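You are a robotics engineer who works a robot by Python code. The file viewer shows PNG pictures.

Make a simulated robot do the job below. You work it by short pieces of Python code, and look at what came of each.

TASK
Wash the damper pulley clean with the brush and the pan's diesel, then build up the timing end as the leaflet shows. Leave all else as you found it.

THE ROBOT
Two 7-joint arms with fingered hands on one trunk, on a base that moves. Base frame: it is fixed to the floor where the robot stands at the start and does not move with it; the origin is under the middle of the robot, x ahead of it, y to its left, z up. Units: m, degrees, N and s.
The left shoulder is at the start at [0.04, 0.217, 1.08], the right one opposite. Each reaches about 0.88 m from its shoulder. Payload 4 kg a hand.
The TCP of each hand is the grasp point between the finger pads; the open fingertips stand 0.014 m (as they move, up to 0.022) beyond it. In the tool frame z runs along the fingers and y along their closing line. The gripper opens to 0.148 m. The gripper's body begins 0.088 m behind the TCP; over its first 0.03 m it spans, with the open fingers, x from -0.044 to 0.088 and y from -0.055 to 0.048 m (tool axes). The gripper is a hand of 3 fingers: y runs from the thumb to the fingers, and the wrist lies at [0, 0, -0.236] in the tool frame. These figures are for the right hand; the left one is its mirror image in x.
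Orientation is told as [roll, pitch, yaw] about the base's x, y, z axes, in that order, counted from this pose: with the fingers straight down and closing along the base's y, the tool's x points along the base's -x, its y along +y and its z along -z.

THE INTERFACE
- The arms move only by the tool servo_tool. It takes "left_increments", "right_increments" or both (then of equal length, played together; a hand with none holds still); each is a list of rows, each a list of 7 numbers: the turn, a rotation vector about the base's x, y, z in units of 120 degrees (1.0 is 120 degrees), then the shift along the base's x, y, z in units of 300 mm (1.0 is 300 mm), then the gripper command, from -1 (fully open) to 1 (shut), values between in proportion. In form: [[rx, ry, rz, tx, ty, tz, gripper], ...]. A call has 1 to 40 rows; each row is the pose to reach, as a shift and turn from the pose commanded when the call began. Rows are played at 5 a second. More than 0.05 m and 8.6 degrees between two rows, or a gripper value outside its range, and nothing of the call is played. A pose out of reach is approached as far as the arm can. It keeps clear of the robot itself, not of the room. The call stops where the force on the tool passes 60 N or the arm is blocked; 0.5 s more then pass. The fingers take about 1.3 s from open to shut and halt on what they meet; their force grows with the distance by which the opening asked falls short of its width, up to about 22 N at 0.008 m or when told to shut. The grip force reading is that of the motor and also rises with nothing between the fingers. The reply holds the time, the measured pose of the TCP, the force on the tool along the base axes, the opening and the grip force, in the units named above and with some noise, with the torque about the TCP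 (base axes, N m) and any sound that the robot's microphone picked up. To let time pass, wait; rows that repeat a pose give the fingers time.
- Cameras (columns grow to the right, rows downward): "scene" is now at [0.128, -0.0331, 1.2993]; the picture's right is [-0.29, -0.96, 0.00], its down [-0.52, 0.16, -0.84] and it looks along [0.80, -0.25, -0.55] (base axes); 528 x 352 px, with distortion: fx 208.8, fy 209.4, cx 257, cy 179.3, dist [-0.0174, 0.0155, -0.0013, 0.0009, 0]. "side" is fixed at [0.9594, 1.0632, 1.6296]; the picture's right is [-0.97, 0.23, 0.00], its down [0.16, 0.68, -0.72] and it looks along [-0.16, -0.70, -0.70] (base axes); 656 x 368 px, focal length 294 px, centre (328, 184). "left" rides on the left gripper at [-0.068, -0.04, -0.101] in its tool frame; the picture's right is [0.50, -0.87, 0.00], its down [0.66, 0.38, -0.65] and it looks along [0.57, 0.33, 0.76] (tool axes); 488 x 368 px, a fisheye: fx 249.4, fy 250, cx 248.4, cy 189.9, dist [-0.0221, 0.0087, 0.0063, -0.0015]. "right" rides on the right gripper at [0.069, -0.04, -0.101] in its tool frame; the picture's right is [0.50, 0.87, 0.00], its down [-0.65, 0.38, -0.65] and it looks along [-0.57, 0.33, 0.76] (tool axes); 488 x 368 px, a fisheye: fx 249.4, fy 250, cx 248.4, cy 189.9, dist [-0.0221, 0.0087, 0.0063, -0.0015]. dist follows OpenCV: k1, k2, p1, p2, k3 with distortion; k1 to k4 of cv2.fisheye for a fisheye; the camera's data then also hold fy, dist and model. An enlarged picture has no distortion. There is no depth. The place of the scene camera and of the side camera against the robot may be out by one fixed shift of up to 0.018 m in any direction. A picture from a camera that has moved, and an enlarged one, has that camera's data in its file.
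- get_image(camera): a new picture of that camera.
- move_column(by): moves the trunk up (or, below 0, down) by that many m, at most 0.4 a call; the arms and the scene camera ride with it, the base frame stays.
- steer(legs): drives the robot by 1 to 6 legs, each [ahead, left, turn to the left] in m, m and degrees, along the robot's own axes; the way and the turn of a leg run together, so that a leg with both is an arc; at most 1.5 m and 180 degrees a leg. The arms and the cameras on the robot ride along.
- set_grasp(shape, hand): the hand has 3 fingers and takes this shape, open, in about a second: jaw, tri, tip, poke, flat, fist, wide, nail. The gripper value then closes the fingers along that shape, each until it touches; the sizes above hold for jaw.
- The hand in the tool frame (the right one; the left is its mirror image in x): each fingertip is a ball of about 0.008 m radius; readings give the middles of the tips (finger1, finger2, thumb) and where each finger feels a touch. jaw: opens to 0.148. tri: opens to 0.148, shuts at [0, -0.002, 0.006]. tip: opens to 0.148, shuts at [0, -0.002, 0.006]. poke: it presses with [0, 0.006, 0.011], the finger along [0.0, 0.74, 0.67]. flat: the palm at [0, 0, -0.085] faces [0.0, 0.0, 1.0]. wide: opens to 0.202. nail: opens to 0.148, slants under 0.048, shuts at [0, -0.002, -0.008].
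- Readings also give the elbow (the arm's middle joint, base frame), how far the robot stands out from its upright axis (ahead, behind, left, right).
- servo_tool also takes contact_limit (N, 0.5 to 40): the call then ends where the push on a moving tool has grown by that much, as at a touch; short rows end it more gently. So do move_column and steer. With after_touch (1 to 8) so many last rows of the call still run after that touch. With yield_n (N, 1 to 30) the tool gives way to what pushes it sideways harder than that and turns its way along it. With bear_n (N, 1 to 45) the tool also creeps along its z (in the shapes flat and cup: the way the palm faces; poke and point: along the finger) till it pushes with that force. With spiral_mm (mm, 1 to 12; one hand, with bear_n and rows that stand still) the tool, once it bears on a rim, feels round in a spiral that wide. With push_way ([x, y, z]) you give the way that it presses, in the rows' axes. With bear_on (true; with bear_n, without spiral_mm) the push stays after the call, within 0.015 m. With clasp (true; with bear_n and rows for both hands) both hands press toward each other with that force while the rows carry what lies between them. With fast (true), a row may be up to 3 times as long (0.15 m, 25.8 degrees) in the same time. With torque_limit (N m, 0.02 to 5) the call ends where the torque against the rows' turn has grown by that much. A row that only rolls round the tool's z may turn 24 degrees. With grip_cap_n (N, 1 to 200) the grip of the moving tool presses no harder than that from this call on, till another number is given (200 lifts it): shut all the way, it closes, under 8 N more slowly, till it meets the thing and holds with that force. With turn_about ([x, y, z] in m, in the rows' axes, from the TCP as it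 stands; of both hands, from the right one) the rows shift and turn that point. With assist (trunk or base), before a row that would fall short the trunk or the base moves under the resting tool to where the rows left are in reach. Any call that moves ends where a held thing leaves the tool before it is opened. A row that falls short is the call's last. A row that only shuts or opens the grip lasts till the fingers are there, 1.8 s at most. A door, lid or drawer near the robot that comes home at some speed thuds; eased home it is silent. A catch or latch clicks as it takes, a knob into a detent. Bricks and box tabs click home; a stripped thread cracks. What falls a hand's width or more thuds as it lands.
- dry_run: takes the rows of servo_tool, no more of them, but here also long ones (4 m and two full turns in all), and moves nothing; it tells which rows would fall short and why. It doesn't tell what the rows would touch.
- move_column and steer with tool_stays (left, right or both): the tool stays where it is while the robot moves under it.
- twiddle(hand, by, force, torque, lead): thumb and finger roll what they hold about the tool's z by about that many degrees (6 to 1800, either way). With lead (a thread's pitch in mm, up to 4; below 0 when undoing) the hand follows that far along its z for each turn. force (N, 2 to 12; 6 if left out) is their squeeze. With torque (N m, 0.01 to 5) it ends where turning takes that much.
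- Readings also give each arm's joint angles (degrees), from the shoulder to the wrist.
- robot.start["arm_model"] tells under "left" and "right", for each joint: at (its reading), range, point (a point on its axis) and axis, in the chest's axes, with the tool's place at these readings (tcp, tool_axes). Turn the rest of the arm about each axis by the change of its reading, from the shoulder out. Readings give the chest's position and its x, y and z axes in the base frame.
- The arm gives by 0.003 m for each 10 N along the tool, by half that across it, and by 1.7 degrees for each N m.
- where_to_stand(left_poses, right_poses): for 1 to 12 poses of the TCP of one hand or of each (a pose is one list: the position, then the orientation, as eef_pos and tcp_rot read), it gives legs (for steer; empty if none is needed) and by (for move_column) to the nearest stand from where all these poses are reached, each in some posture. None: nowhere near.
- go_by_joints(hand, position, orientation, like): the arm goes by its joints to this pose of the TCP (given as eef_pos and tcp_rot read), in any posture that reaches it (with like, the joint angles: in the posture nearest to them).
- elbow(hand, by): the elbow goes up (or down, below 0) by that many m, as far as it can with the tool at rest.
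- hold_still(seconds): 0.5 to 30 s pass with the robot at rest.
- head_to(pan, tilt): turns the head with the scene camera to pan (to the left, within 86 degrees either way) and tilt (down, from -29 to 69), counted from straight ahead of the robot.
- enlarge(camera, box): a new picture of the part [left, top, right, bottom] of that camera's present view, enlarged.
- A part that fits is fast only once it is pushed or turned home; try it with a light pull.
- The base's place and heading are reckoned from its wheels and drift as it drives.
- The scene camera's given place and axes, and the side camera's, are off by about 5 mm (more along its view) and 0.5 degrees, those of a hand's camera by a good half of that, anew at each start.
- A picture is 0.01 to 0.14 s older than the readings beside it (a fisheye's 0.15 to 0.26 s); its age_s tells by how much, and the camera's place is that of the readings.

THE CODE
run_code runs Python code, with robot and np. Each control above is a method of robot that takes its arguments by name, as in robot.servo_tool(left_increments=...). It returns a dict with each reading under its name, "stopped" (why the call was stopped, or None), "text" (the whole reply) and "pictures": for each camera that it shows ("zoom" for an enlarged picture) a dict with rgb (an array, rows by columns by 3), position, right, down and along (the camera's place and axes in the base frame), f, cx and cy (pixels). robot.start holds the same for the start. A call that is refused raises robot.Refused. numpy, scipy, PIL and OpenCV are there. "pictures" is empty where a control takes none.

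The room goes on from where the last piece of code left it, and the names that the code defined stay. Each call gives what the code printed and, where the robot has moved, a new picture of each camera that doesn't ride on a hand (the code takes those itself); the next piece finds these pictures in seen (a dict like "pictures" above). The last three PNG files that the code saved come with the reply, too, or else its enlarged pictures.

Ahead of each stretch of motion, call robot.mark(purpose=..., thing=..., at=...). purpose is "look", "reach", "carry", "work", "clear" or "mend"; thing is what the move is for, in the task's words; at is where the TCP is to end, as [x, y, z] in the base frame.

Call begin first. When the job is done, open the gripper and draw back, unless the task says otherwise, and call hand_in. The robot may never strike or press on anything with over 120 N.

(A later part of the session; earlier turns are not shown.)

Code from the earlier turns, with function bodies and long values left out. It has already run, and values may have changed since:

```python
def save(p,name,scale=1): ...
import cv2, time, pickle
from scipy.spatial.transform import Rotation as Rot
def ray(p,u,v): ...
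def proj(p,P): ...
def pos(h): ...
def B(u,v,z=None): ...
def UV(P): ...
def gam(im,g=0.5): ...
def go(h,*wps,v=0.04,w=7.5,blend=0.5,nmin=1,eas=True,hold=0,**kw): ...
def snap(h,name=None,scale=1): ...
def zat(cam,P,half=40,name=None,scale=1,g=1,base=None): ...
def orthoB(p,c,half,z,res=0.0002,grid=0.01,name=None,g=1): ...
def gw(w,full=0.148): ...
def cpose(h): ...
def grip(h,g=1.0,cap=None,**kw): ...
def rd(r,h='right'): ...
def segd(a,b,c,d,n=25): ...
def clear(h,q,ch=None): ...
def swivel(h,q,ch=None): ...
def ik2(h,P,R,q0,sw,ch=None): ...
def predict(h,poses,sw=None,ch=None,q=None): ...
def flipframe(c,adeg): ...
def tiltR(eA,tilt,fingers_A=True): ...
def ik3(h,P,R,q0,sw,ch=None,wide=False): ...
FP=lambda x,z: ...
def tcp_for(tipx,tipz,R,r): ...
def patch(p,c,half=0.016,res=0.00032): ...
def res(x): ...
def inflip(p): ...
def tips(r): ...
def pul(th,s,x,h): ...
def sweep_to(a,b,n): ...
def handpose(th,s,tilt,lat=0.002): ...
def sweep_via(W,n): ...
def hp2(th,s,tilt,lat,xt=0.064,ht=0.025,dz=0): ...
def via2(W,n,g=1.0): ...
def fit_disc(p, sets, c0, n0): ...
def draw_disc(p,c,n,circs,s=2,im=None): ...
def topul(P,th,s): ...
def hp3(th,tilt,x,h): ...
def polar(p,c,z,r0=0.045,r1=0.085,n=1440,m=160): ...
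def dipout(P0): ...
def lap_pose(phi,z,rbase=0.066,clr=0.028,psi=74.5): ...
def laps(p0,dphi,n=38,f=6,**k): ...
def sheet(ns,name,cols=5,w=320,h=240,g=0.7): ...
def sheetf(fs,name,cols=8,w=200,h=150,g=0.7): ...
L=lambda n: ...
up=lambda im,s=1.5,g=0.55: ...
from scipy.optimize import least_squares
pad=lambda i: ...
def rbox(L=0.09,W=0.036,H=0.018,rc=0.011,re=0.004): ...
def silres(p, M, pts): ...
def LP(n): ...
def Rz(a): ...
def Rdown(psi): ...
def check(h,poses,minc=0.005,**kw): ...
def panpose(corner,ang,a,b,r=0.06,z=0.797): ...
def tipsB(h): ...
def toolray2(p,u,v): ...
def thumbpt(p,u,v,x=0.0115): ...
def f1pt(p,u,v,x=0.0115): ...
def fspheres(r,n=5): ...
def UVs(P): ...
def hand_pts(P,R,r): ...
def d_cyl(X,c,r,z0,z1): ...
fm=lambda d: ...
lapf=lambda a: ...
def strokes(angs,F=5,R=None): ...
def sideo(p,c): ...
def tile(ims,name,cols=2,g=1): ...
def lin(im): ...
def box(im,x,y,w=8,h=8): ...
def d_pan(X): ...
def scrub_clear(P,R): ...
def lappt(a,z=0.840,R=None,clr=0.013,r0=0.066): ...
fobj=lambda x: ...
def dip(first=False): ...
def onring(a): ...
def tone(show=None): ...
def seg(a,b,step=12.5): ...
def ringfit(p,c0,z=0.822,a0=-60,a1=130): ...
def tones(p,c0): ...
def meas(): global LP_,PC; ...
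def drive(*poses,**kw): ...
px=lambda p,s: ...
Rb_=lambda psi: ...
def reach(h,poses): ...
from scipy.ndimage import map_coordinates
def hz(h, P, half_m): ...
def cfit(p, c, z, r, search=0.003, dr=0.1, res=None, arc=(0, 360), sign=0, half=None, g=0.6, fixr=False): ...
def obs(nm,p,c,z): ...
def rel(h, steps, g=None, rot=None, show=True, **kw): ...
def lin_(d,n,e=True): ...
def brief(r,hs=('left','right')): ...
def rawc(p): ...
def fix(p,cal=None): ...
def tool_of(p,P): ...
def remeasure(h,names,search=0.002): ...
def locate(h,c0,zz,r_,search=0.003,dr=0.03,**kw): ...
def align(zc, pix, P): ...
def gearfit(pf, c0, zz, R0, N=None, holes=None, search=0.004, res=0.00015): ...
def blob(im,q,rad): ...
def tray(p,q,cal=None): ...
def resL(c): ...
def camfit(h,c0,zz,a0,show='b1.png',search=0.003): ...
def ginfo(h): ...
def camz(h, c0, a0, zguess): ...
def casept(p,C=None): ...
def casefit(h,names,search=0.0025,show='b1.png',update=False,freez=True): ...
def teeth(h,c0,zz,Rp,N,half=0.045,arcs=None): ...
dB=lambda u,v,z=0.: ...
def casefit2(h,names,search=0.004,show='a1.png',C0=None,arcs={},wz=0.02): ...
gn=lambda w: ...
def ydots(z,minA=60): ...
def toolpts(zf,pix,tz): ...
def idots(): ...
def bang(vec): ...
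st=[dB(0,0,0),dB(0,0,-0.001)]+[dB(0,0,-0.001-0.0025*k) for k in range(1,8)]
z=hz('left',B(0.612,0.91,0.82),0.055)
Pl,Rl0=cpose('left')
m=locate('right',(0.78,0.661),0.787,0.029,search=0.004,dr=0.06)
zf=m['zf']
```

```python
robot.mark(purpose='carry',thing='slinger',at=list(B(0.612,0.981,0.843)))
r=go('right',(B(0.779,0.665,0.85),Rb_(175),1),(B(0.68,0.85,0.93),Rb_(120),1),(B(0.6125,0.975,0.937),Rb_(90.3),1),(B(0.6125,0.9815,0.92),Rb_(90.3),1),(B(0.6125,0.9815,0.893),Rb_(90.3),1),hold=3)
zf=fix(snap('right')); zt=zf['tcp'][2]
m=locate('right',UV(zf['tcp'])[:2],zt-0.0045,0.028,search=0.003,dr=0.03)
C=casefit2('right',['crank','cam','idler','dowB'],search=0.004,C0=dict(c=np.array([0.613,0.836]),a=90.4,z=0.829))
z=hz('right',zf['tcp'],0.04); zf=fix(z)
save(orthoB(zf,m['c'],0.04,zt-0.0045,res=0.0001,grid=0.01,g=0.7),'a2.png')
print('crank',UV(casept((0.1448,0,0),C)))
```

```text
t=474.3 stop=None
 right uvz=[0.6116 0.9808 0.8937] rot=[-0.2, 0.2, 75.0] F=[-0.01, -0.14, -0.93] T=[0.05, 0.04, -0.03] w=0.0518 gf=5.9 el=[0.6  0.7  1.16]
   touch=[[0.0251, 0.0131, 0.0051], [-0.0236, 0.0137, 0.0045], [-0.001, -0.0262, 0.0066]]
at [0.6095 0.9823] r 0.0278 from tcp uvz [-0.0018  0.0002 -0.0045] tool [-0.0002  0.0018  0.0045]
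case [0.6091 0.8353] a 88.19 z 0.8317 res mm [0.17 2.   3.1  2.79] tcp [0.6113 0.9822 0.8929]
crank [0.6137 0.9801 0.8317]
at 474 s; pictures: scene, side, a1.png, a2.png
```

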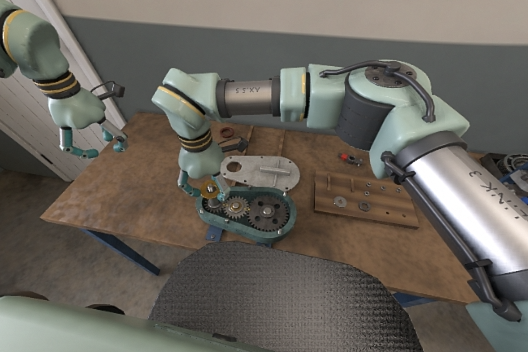

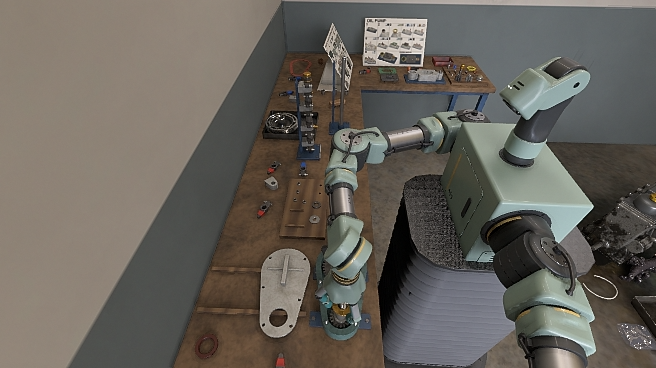

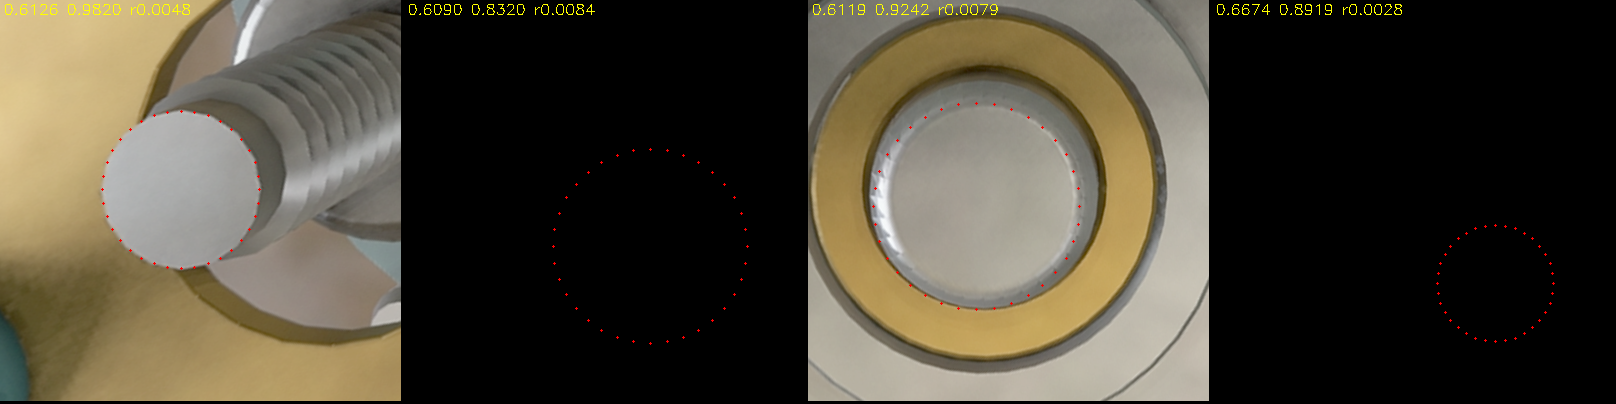

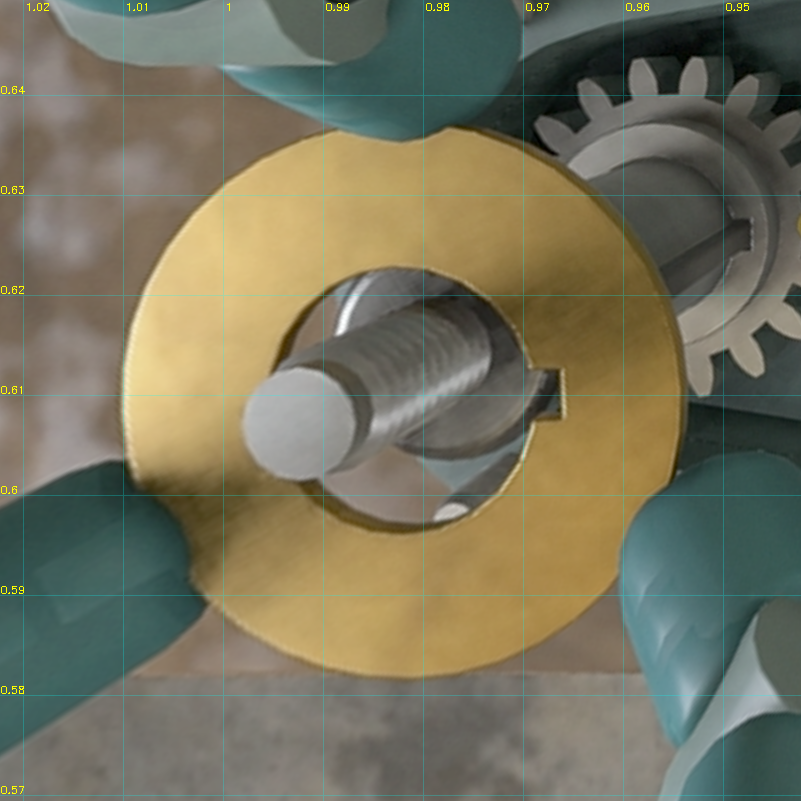

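```python
st=[dB(0.0018,0.0007,-0.001),dB(0.0023,0.0009,-0.003)]+[dB(0.0023,0.0009,-0.003-0.004*k) for k in range(1,13)]
r=rel('right',st,g=1.0,rot=[[0,0,-1]]+[[0,0,-1.7]]*13,contact_limit=2)
zs=zat('scene',B(0.612,0.975,0.85)+np.array([0,0,0.0145]),(40,27),'a3.png',g=0.7,scale=2)
save(gam(hz('right',pos('right'),0.04)['rgb'],0.8),'a1.png',2)
```

```text
t=476.0 stop=stopped in row 6 (right hand): the force on the tool changed by as much as 
 right uvz=[0.6135 0.9812 0.8842] rot=[-0.1, 0.2, 73.3] F=[-0.8, -0.9, 0.7] T=[-0.01, 0.03, -0.01] w=0.0418 gf=4.9 el=[0.61 0.7  1.15]
   touch=[[0.0163, 0.0092, 0.0067], None, None]
at 476 s; pictures: scene, side, a3.png, a1.png
```

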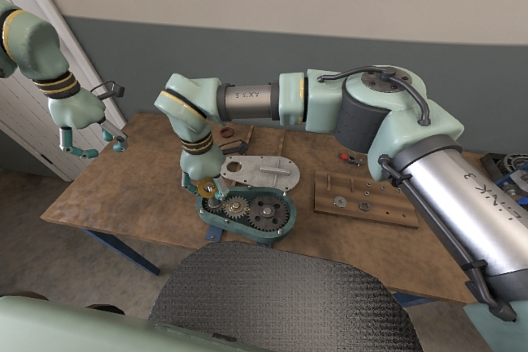

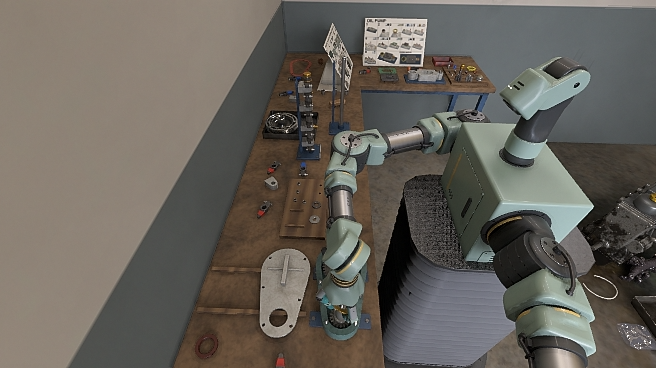

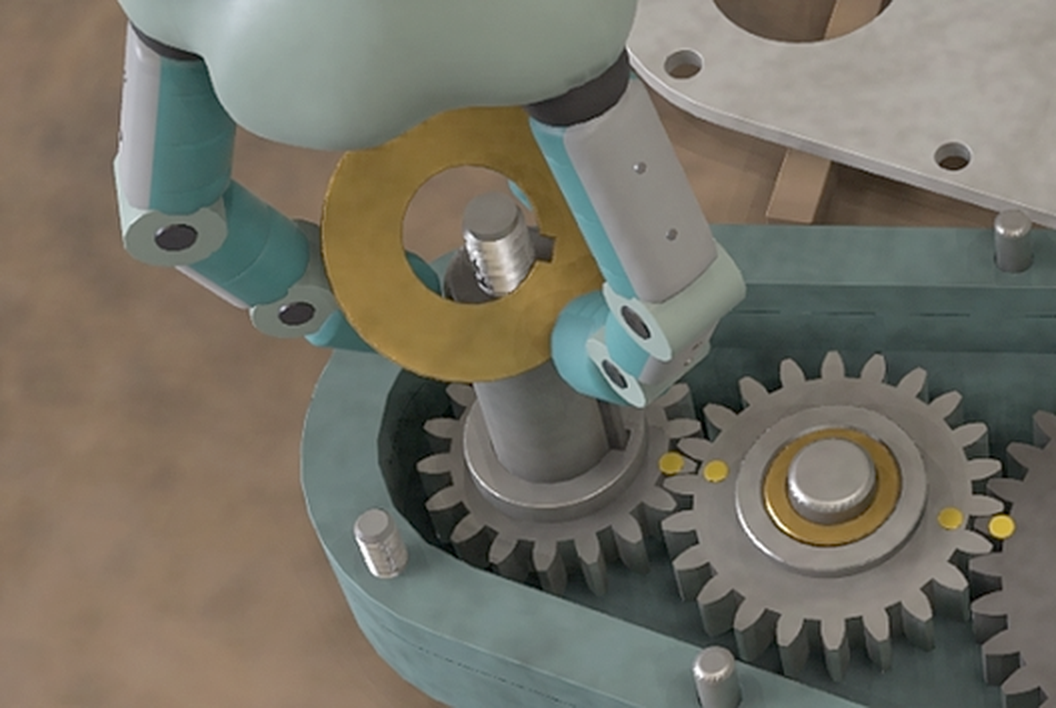

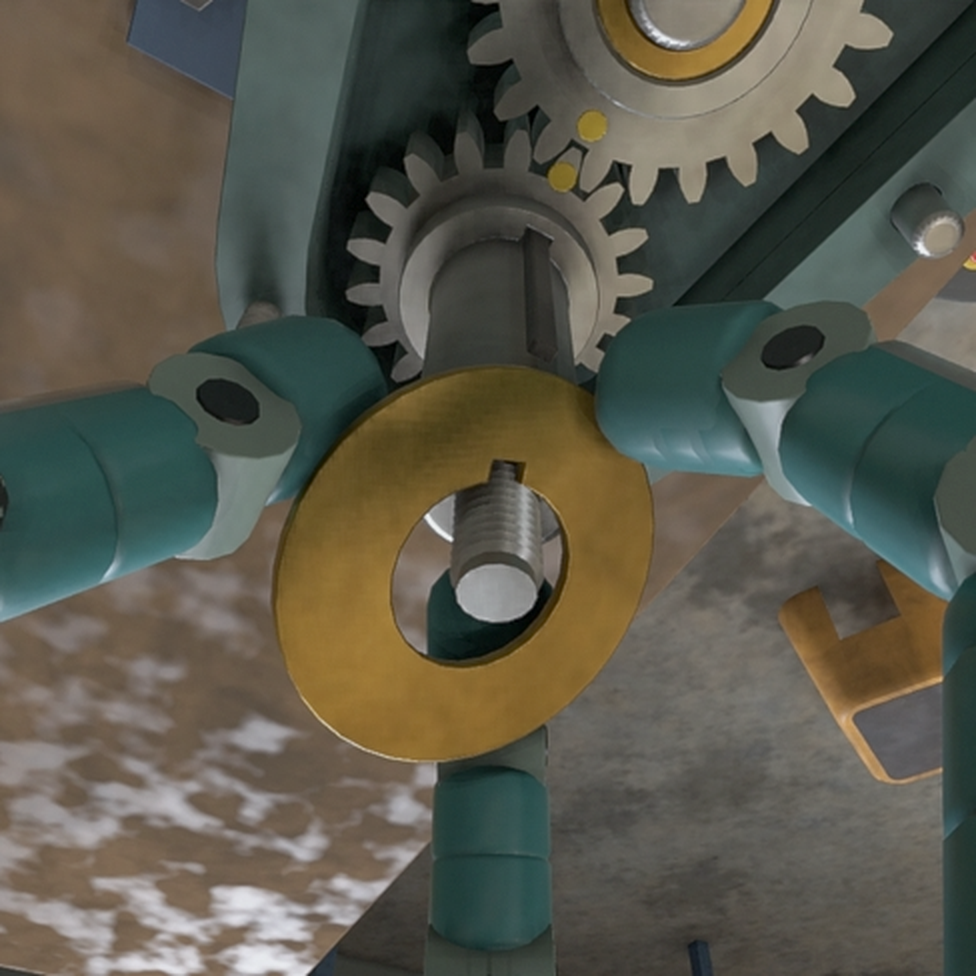

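```python
robot.mark(purpose='mend',thing='slinger',at=list(pos('right')))
gs=[gw(w) for w in np.linspace(0.040,0.066,12)]+[gw(0.066)]*2
r=rel('right',np.zeros((len(gs),3)),g=gs); print(r.get('heard'))
zs=zat('scene',B(0.612,0.975,0.87)+np.array([0,0,0.0145]),(40,27),'a3.png',g=0.7,scale=2)
save(gam(hz('right',pos('right'),0.04)['rgb'],0.8),'a1.png',2)
```

```text
t=479.5 stop=None
 right uvz=[0.6135 0.9812 0.8845] rot=[-0.1, 0.2, 73.3] F=[-0.06, -0.17, 0.21] T=[0.0, -0.03, 0.01] w=0.0651 gf=0.2 el=[0.61 0.7  1.15]
None
at 480 s; pictures: scene, side, a3.png, a1.png
```

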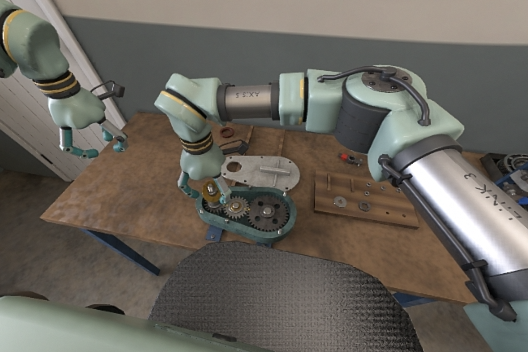

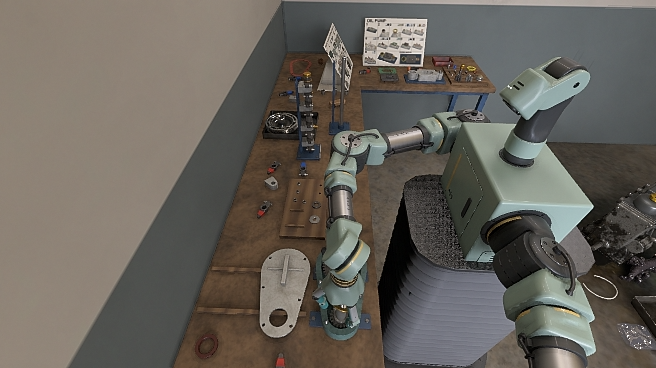

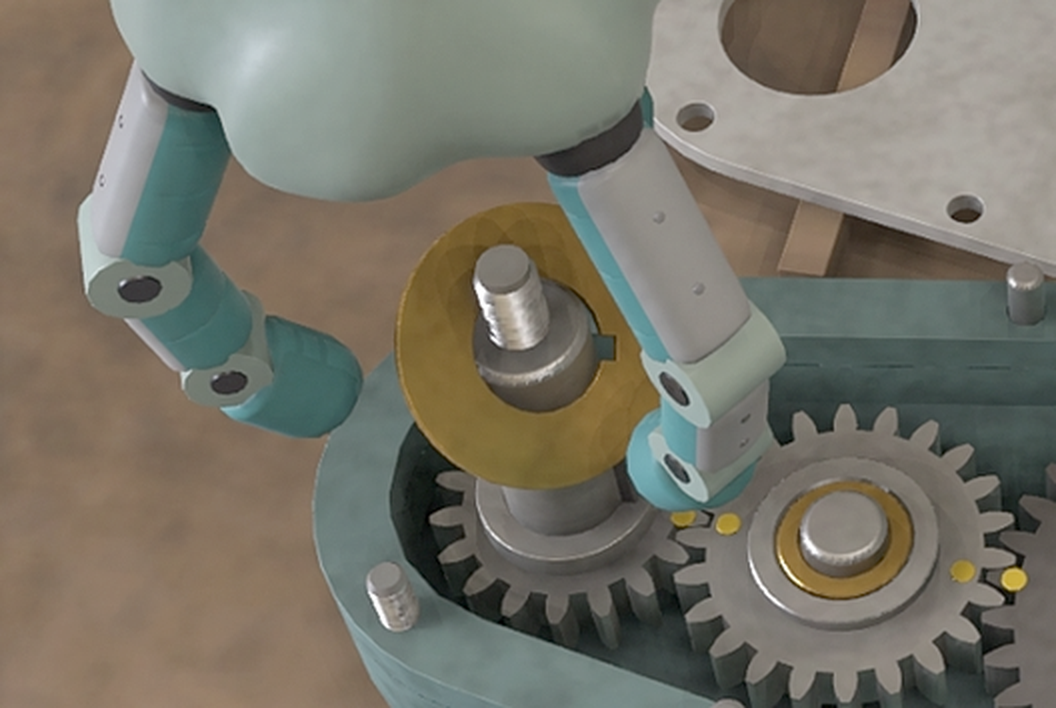

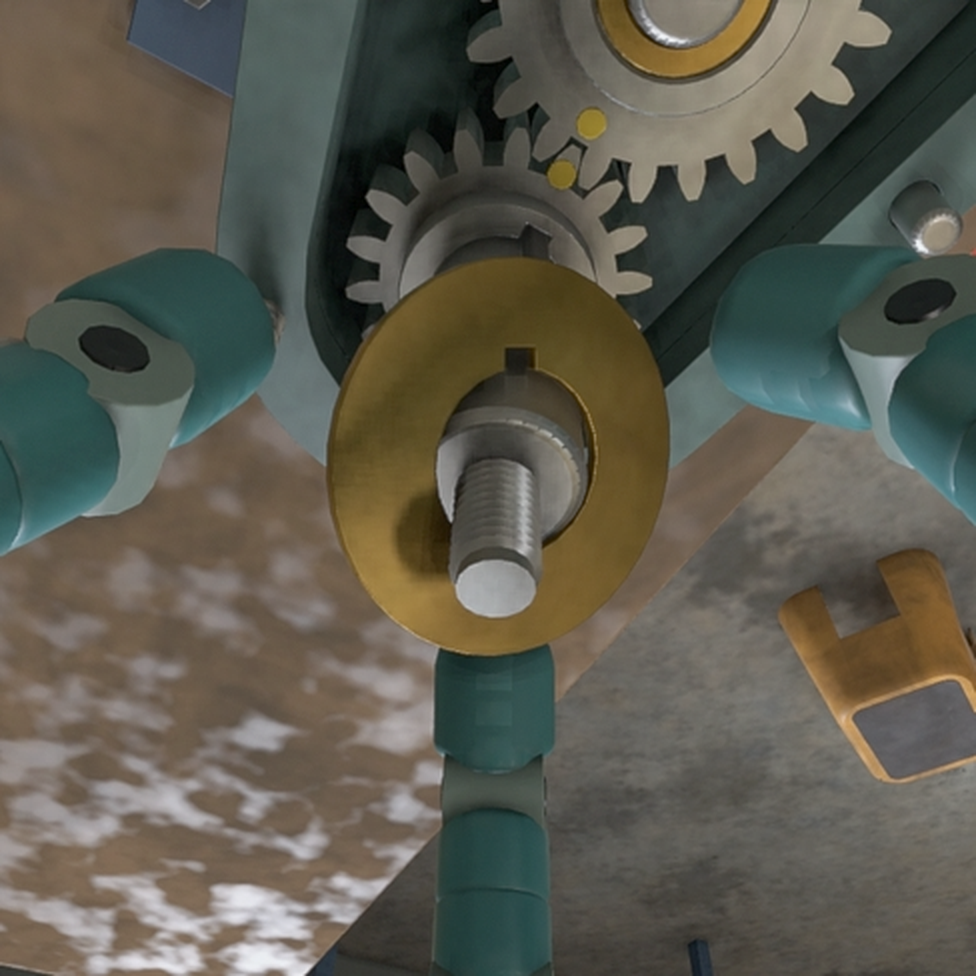

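```python
z=hz('right',pos('right'),0.04); zf=fix(z)
def yellow_contour(z,th=0.42):
    im=z['rgb'].astype(float); s=(im[...,0]-im[...,2])/(im[...,0]+8); hue=im[...,1]/(im[...,0]+1)
    mk=((s>th)&(hue>0.6)&(hue<0.92)).astype(np.uint8); mk=cv2.morphologyEx(mk,cv2.MORPH_OPEN,np.ones((3,3)))
    cs,hi=cv2.findContours(mk,cv2.RETR_EXTERNAL,cv2.CHAIN_APPROX_NONE); return max(cs,key=cv2.contourArea)[:,0,:].astype(float),mk
ct,mk=yellow_contour(z,0.55)
def fitcirc3(zf,pts,r,c0,n0):
    rays=np.array([ray(zf,*q)[1] for q in pts]); o=zf['position']
    def res(x):
        n=np.array([x[3],x[4],1.]); n/=np.linalg.norm(n); t=((x[:3]-o)@n)/(rays@n); return (np.linalg.norm(o+rays*t[:,None]-x[:3],axis=1)-r)*1000
    s=least_squares(res,np.r_[c0,n0[:2]/n0[2]],x_scale=[1e-3]*3+[0.03]*2,loss='soft_l1',f_scale=0.2); n=np.array([s.x[3],s.x[4],1.]); return s.x[:3],n/np.linalg.norm(n),np.median(np.abs(s.fun))
c,n,e=fitcirc3(zf,ct[::4],0.0282,B(0.612,0.982,0.876),B(-0.25,-0.3,1))
print(UV(c),UV(n),np.degrees(np.arccos(n[2])),bang(n),e,'tcp',UV(zf['tcp']))
ms=locate('right',(0.612,0.983),0.901,0.0048,search=0.004,dr=0.04)
im=up(z['rgb'],2,0.7); e1=np.cross(n,[0,0,1]); e1/=np.linalg.norm(e1); e2=np.cross(n,e1)
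for rr in (0.0282,0.0133):
    for a in np.radians(np.arange(0,360,6)):
        q=proj(zf,c+n*0.0005+rr*(np.cos(a)*e1+np.sin(a)*e2)); cv2.circle(im,(int(q[0]*2+0.5),int(q[1]*2+0.5)),2,(255,0,0),-1)
save(im,'a1.png')
```

```text
[0.6102 0.9805 0.875 ] [-0.2477 -0.6121  0.751 ] 41.31975293254945 -112.03053545625453 0.1142023790194728 tcp [0.6145 0.9816 0.8842]
at [0.6127 0.982 ] r 0.0049 from tcp uvz [-0.0017  0.0004  0.0168] tool [-0.0003  0.0017 -0.0168]
at 480 s; pictures: a1.png
```

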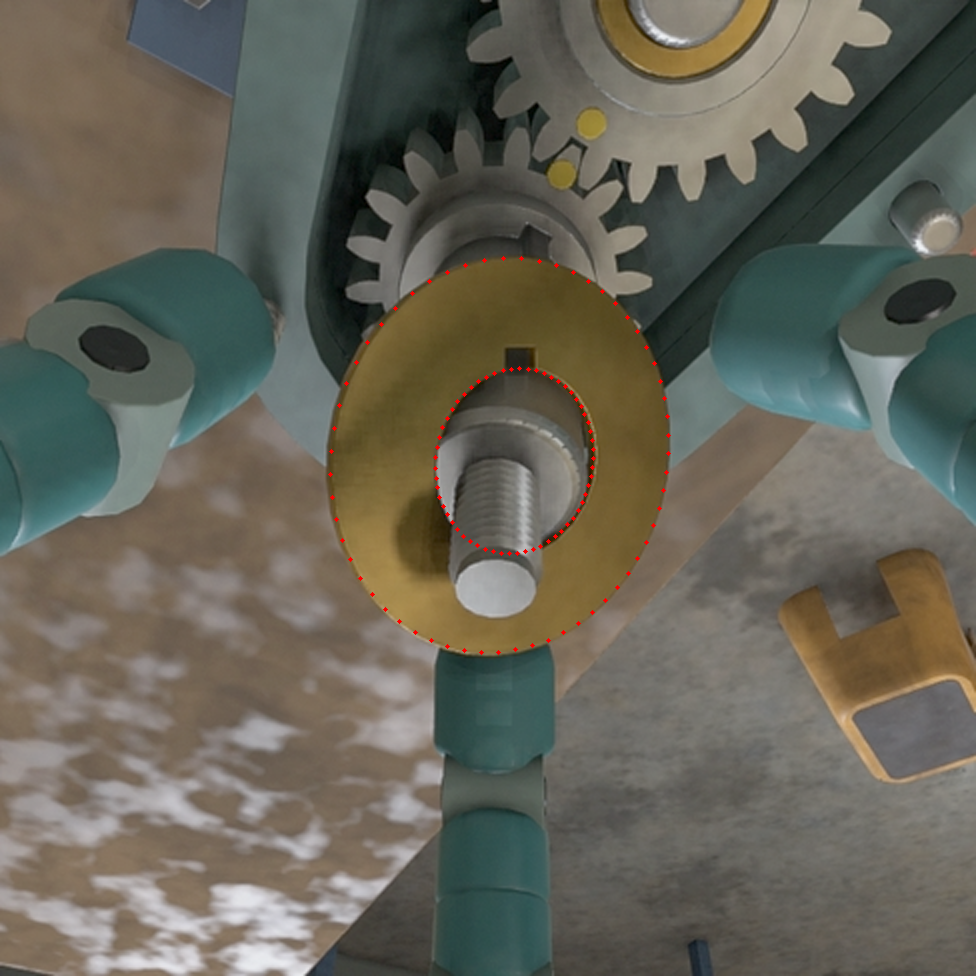

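```python
r=rel('right',np.vstack([lin_(dB(-0.0005,0,-0.031),5)]),g=gw(0.066),show=False)
gs=[gw(w) for w in (0.058,0.050,0.044,0.043)]
r=rel('right',np.zeros((4,3)),g=gs)
ginfo('right')
zs=zat('scene',B(0.612,0.975,0.87)+np.array([0,0,0.0145]),(40,27),'a3.png',g=0.7,scale=2)
save(gam(hz('right',pos('right')+[0,0,0.015],0.04)['rgb'],0.8),'a1.png',2)
```

```text
t=483.1 stop=None
 right uvz=[0.6125 0.9814 0.8524] rot=[-0.1, 0.2, 73.3] F=[0.05, 0.01, 0.02] T=[0.02, 0.01, 0.0] w=0.0435 gf=0.1 el=[0.6  0.7  1.13]
  tips [[0.0247, 0.0157, 0.0054], [-0.0246, 0.0149, 0.0064], [0.0001, -0.03, 0.0058]]
at 483 s; pictures: scene, side, a3.png, a1.png
```

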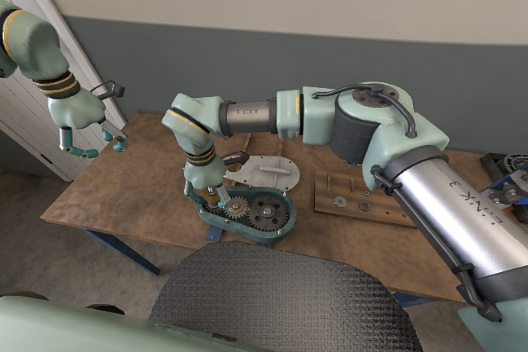

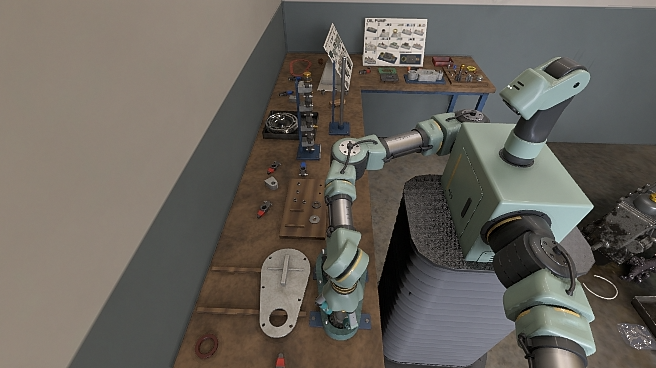

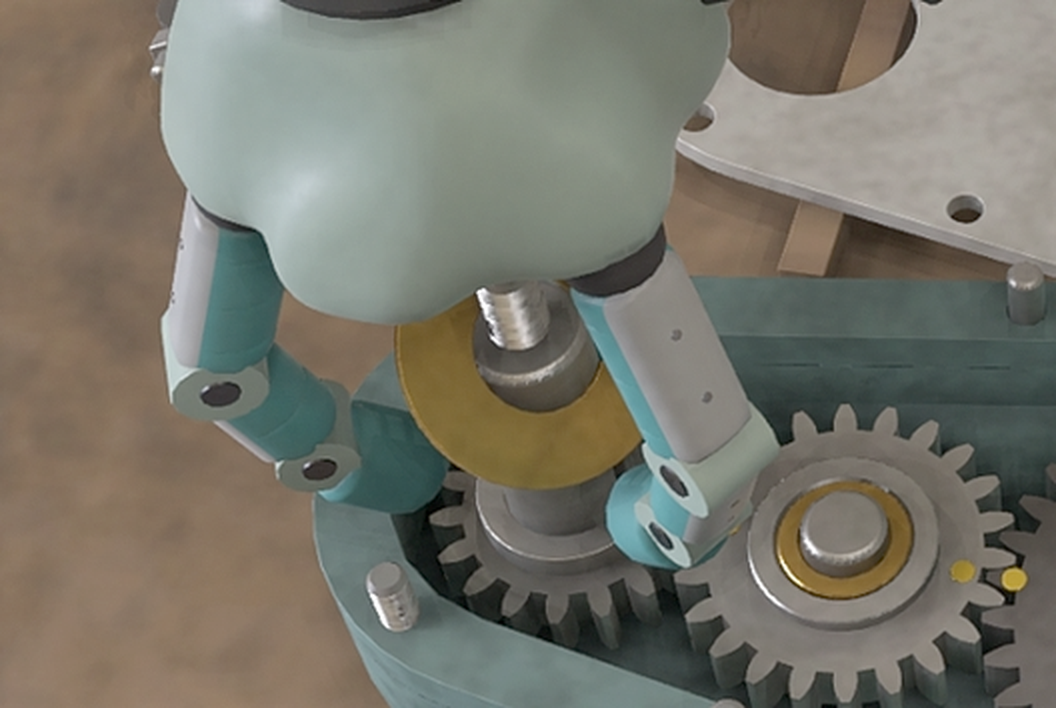

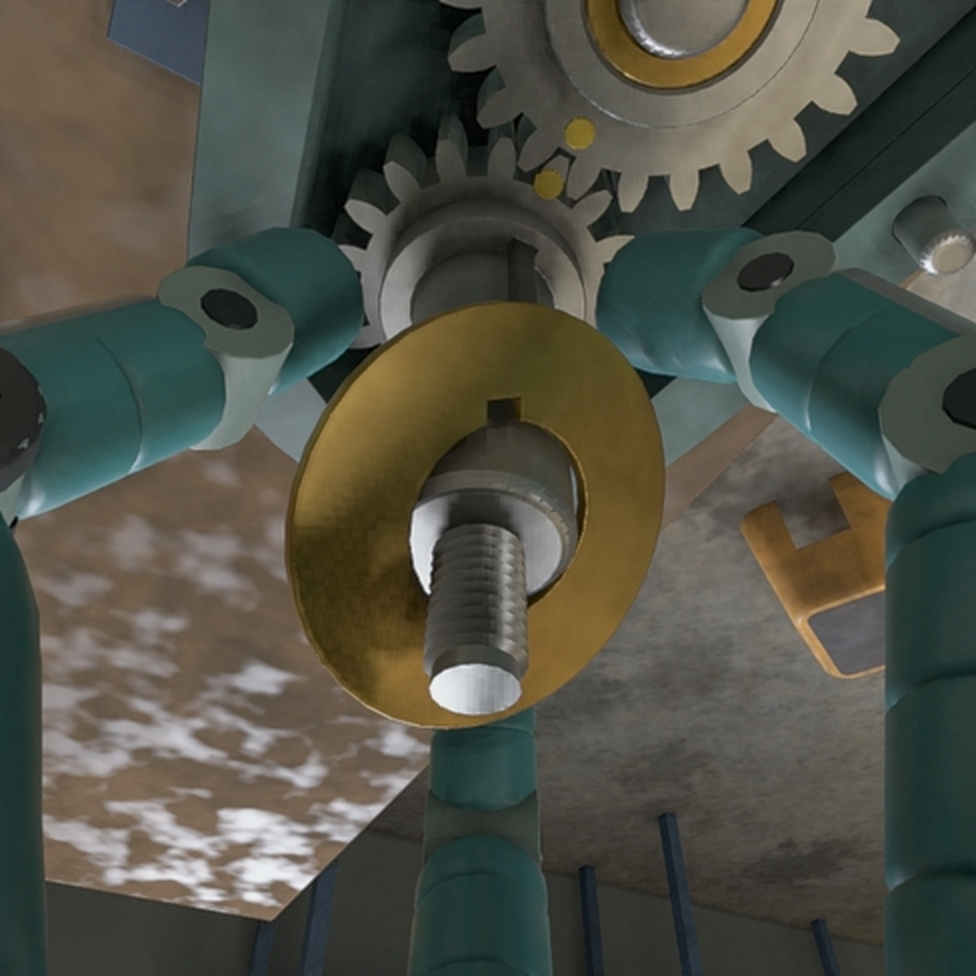

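```python
r=rel('right',np.vstack([lin_([0,0,0.017],9,False),[[0,0,0.017]]*2]),g=[gw(0.043)]*4+[gw(0.0465)]*7,contact_limit=6)
zs=zat('scene',B(0.612,0.975,0.87)+np.array([0,0,0.0145]),(40,27),'a3.png',g=0.7,scale=2)
z=hz('right',pos('right')+[0,0,0.005],0.04); zf=fix(z); save(gam(z['rgb'],0.8),'a1.png',2)
ct,mk=yellow_contour(z,0.55); c,n,e=fitcirc3(zf,ct[::4],0.0282,B(0.612,0.982,0.876),B(-0.05,-0.1,1))
print(UV(c),UV(n),np.degrees(np.arccos(n[2])),bang(n),e,'tcp',UV(zf['tcp']))
```

```text
t=485.5 stop=None
 right uvz=[0.6138 0.9828 0.8706] rot=[-0.1, 0.2, 73.3] F=[-0.32, -0.12, -0.17] T=[0.01, -0.03, 0.05] w=0.0468 gf=0.0 el=[0.61 0.7  1.14]
[0.6115 0.9845 0.8758] [ 0.0934 -0.2368  0.9671] 14.745536123395205 -68.46888321946544 0.29775860932543424 tcp [0.6138 0.9829 0.8697]
at 486 s; pictures: scene, side, a3.png, a1.png
```

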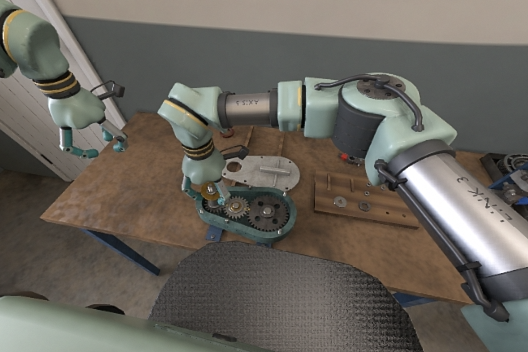

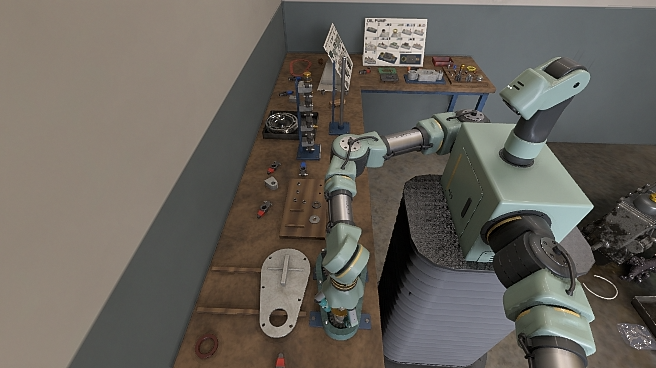

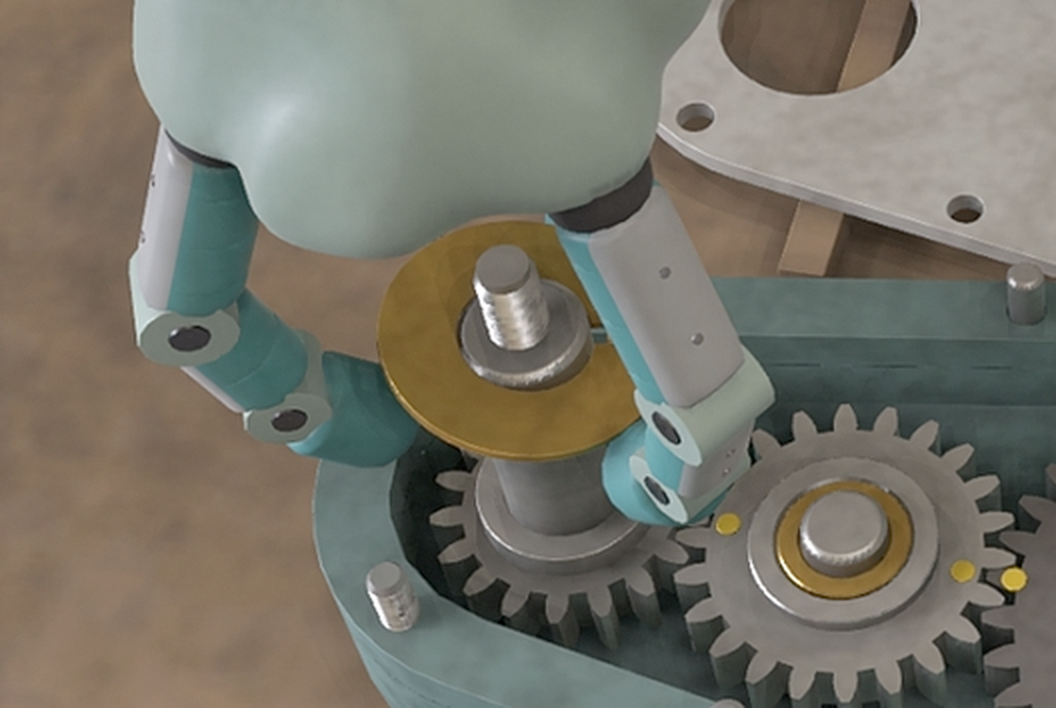

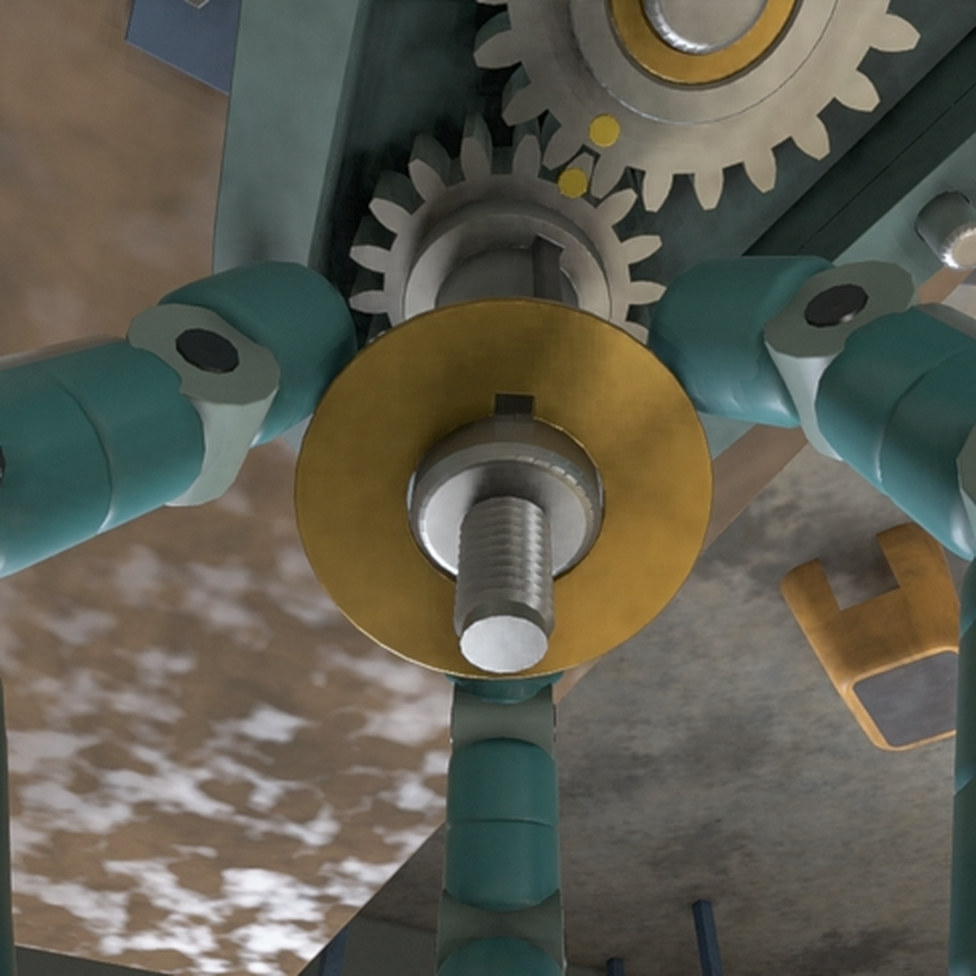

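```python
def keyang(zf,c,n,z):
    # angle of the keyway: darkest/least yellow sector at r=0.0148
    e1=B(1,0,0)-n*(B(1,0,0)@n); e1/=np.linalg.norm(e1); e2=np.cross(n,e1); im=z['rgb'].astype(float); A=np.arange(240,330,0.5)
    q=np.array([proj(zf,c+0.0150*(np.cos(np.radians(a))*e1+np.sin(np.radians(a))*e2)) for a in A]); y=map_coordinates(im[...,0]-im[...,2],[q[:,1],q[:,0]],order=1)
    k=y<(np.median(y)+y.min())/2; return A[k].mean(),k.sum()*0.5
print(keyang(zf,c,n,z))
r=rel('right',np.vstack([lin_(dB(-0.0005,0,-0.003),7),[dB(-0.0005,0,-0.003)]*3]),rot=np.vstack([lin_([0,0,-21],7),[[0,0,-21]]*3]))
zs=zat('scene',B(0.612,0.975,0.87)+np.array([0,0,0.0145]),(40,27),'a3.png',g=0.7,scale=2)
z=hz('right',pos('right')+[0,0,0.005],0.04); zf=fix(z); save(gam(z['rgb'],0.8),'a1.png',2)
ct,mk=yellow_contour(z,0.55); c,n,e=fitcirc3(zf,ct[::4],0.0282,B(0.612,0.982,0.874),B(0,0,1))
print(UV(c),UV(n),np.degrees(np.arccos(n[2])),bang(n),e,'tcp',UV(zf['tcp']),keyang(zf,c,n,z))
```

```text
(np.float64(293.5), np.float64(18.5))
t=487.7 stop=None
 right uvz=[0.6137 0.9809 0.8667] rot=[-0.2, 0.4, 52.0] F=[0.64, -0.51, -0.22] T=[0.04, 0.02, -0.03] w=0.0468 gf=0.1 el=[0.6  0.71 1.13]
[0.6126 0.9837 0.8754] [ 0.1038 -0.2229  0.9693] 14.236674988686277 -65.03052344980968 0.3206507231836176 tcp [0.6135 0.9812 0.8674] (np.float64(292.75), np.float64(18.0))
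at 488 s; pictures: scene, side, a3.png, a1.png
```

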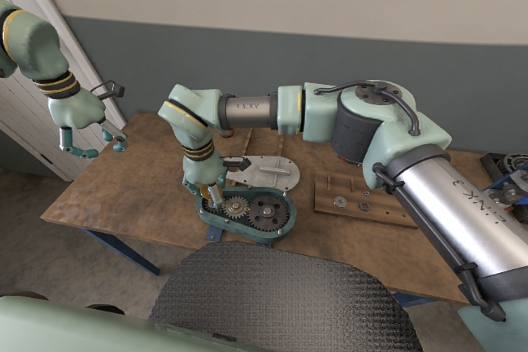

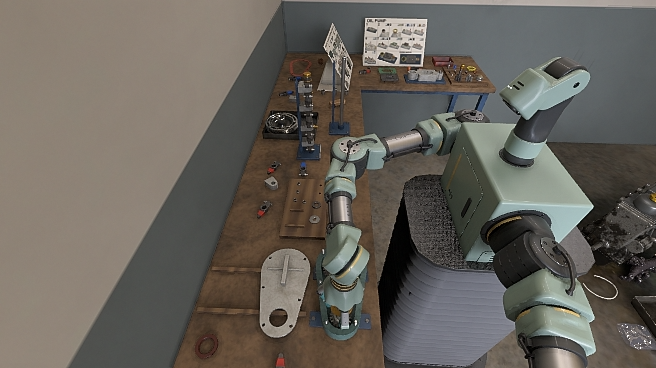

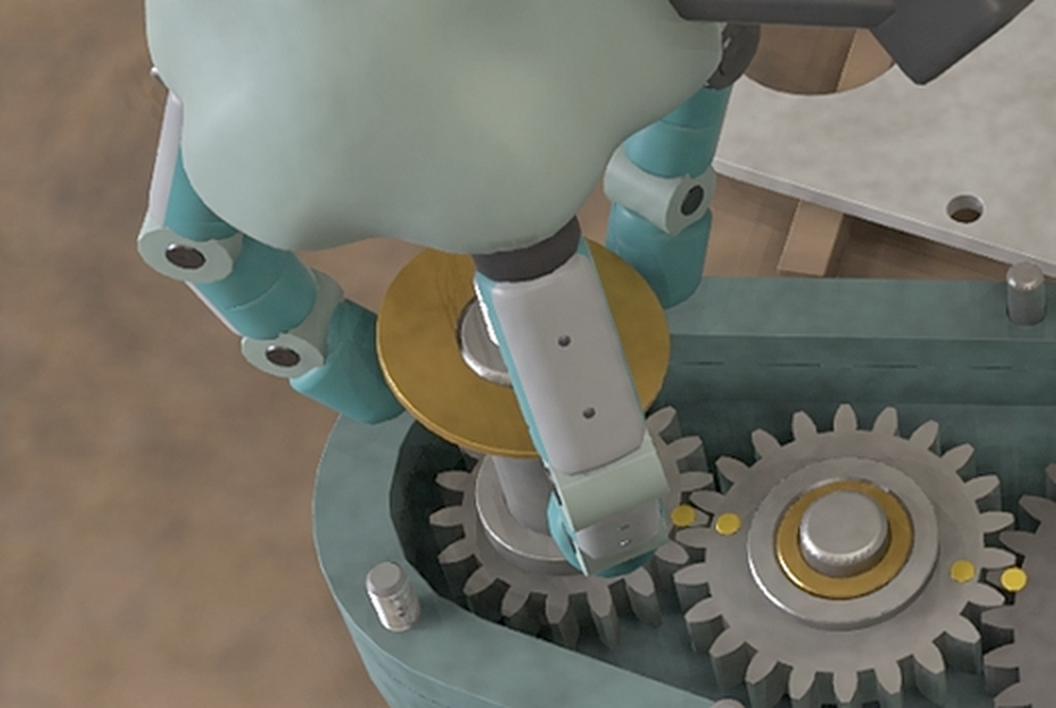

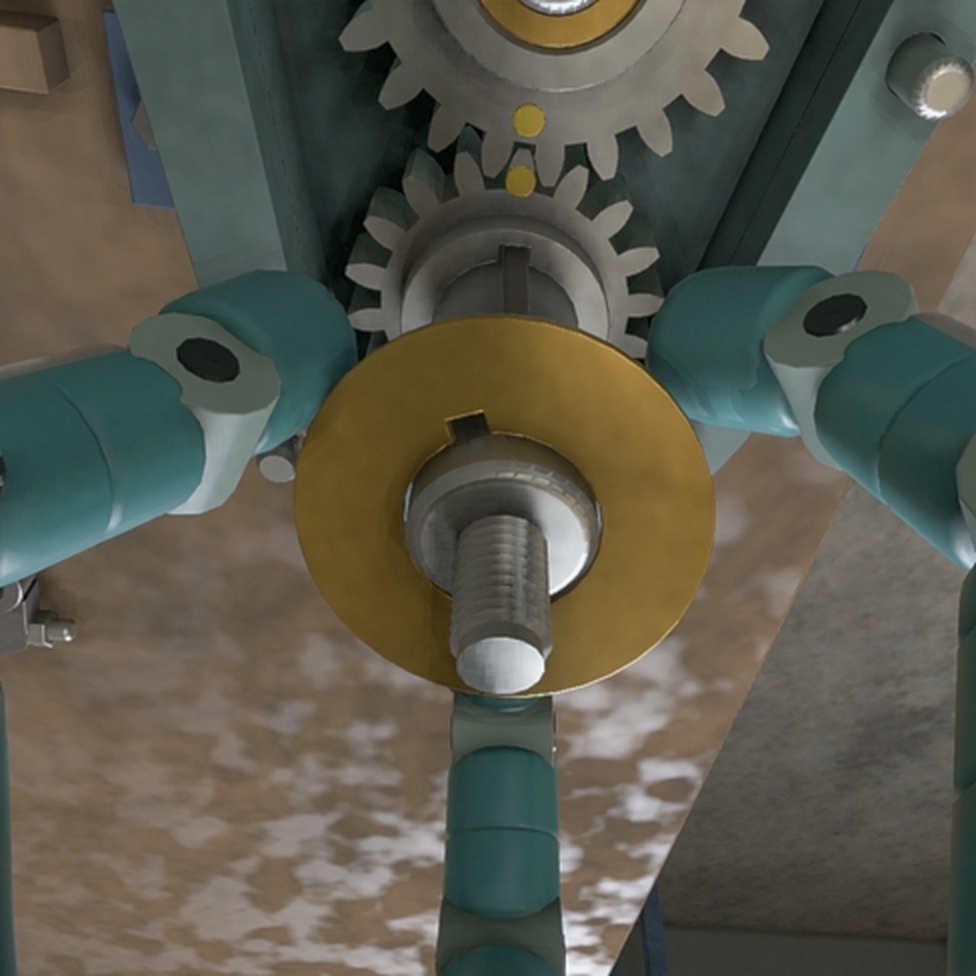

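```python
C=casefit2('right',['crank','idler','dowF','stBL'],search=0.003,C0=dict(c=np.array([0.613,0.837]),a=90.4,z=0.828))
Pk=casept((0.1448,0,0),C); print('axis',UV(Pk))
o=zf['position']; d=c-o; t=((Pk-o)[:2]@d[:2])/(d[:2]@d[:2]); c2=o+t*d; print('disc on axis',UV(c2))
# top face only: use the keyway-side inner edge and outer edge
mh=locate('right',UV(Pk)[:2],C['z']+0.0505,0.0108,search=0.002,dr=0.04,arc=(150,420))
save(mh['ov'],'a2.png',2)
```

```text
case [0.6145 0.8374] a 90.90 z 0.8278 res mm [0.27 1.43 0.53 0.34] tcp [0.6135 0.9812 0.8674]
axis [0.6123 0.9822 0.8278]
disc on axis [0.6128 0.9822 0.8771]
at [0.6118 0.9843] r 0.0114 from tcp uvz [-0.0017  0.0031  0.0109] tool [-0.0021  0.0028 -0.0109]
at 488 s; pictures: a1.png, a2.png
```

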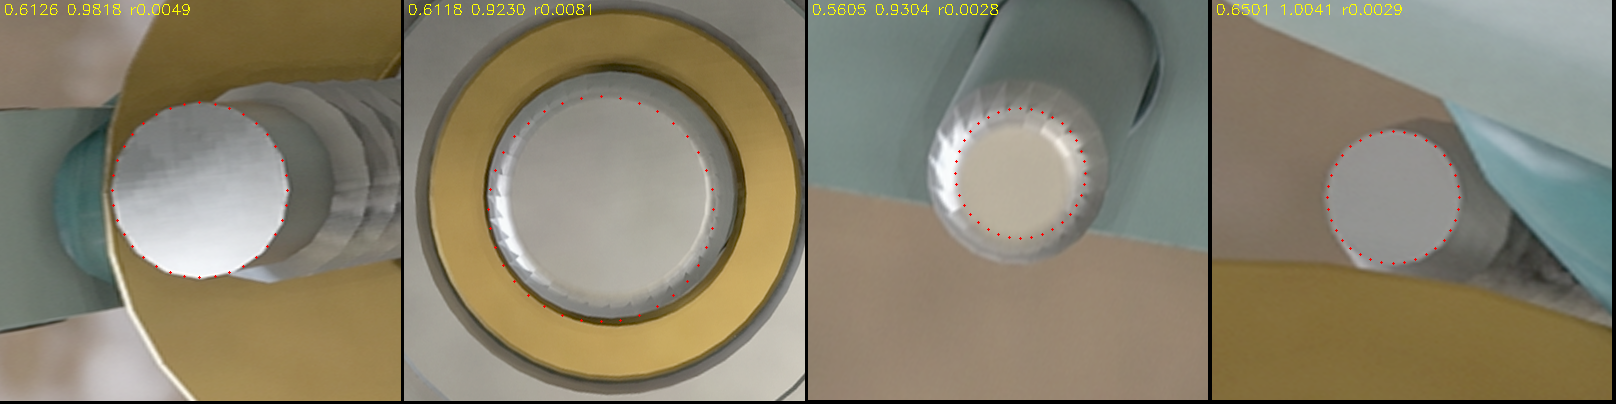

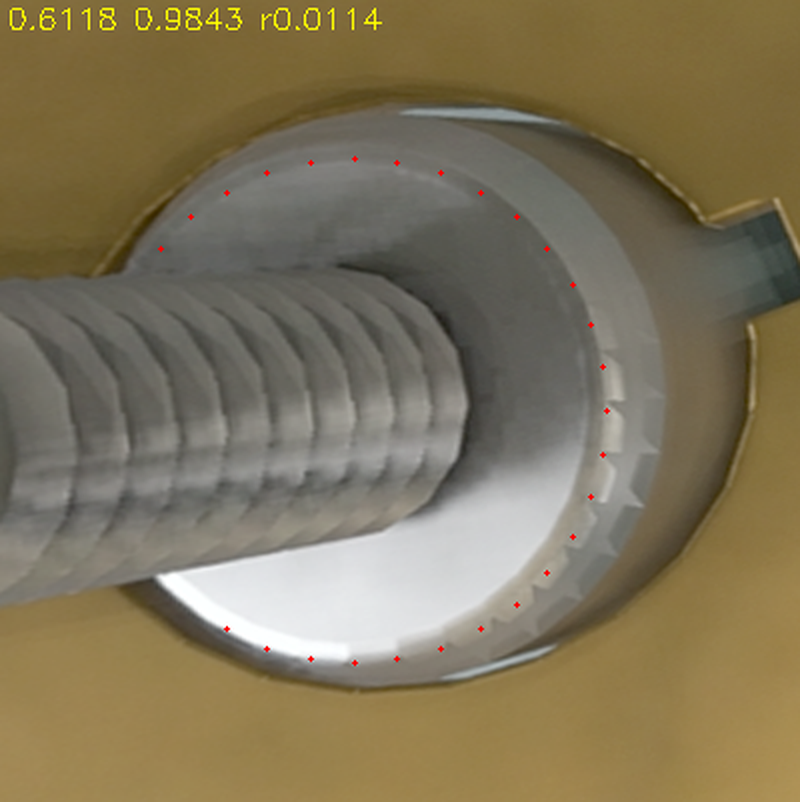

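```python
P0,R0=cpose('right'); Rm=zf['Rt']; ax=np.cross(-Rm[:,2],n); dR=Rot.from_rotvec(ax/np.linalg.norm(ax)*np.arccos(-Rm[:,2]@n)).as_matrix()
Rn=dR@Rm; Pn=c2-Rn@np.array([-0.0002,0.0015,0.0056]); dP=Pn-zf['tcp']; print(UV(dP)); rv=Rot.from_matrix(dR).as_rotvec(degrees=True)
s=np.array([0,0,0.1,0.3,0.55,0.8,1,1,1,1])
r=rel('right',np.outer(s,dP),g=[gw(0.058)]+[gw(0.066)]*9,rot=np.outer(s,rv))
z=hz('right',pos('right'),0.04); zf=fix(z); save(gam(z['rgb'],0.8),'a1.png',2)
ct,mk=yellow_contour(z,0.55); c,n,e=fitcirc3(zf,ct[::4],0.0279,c2,n)
print(UV(c),UV(n),e,'in tool',(zf['Rt'].T@(c-zf['tcp'])).round(4),(zf['Rt'].T@n).round(3),keyang(zf,c,n,z))
```

```text
[ 0.0011 -0.0009  0.0149]
t=490.2 stop=None
 right uvz=[0.6146 0.9792 0.8822] rot=[10.2, -9.8, 51.2] F=[-0.28, 0.06, 0.16] T=[0.01, 0.01, 0.06] w=0.0654 gf=0.0 el=[0.62 0.64 1.11]
[0.6116 0.9834 0.8767] [ 0.0877 -0.2053  0.9748] 0.7030485240160298 in tool [-0.0004  0.0022  0.0063] [-0.013  0.016 -1.   ] (np.float64(293.0), np.float64(18.5))
at 490 s; pictures: scene, side, a1.png
```

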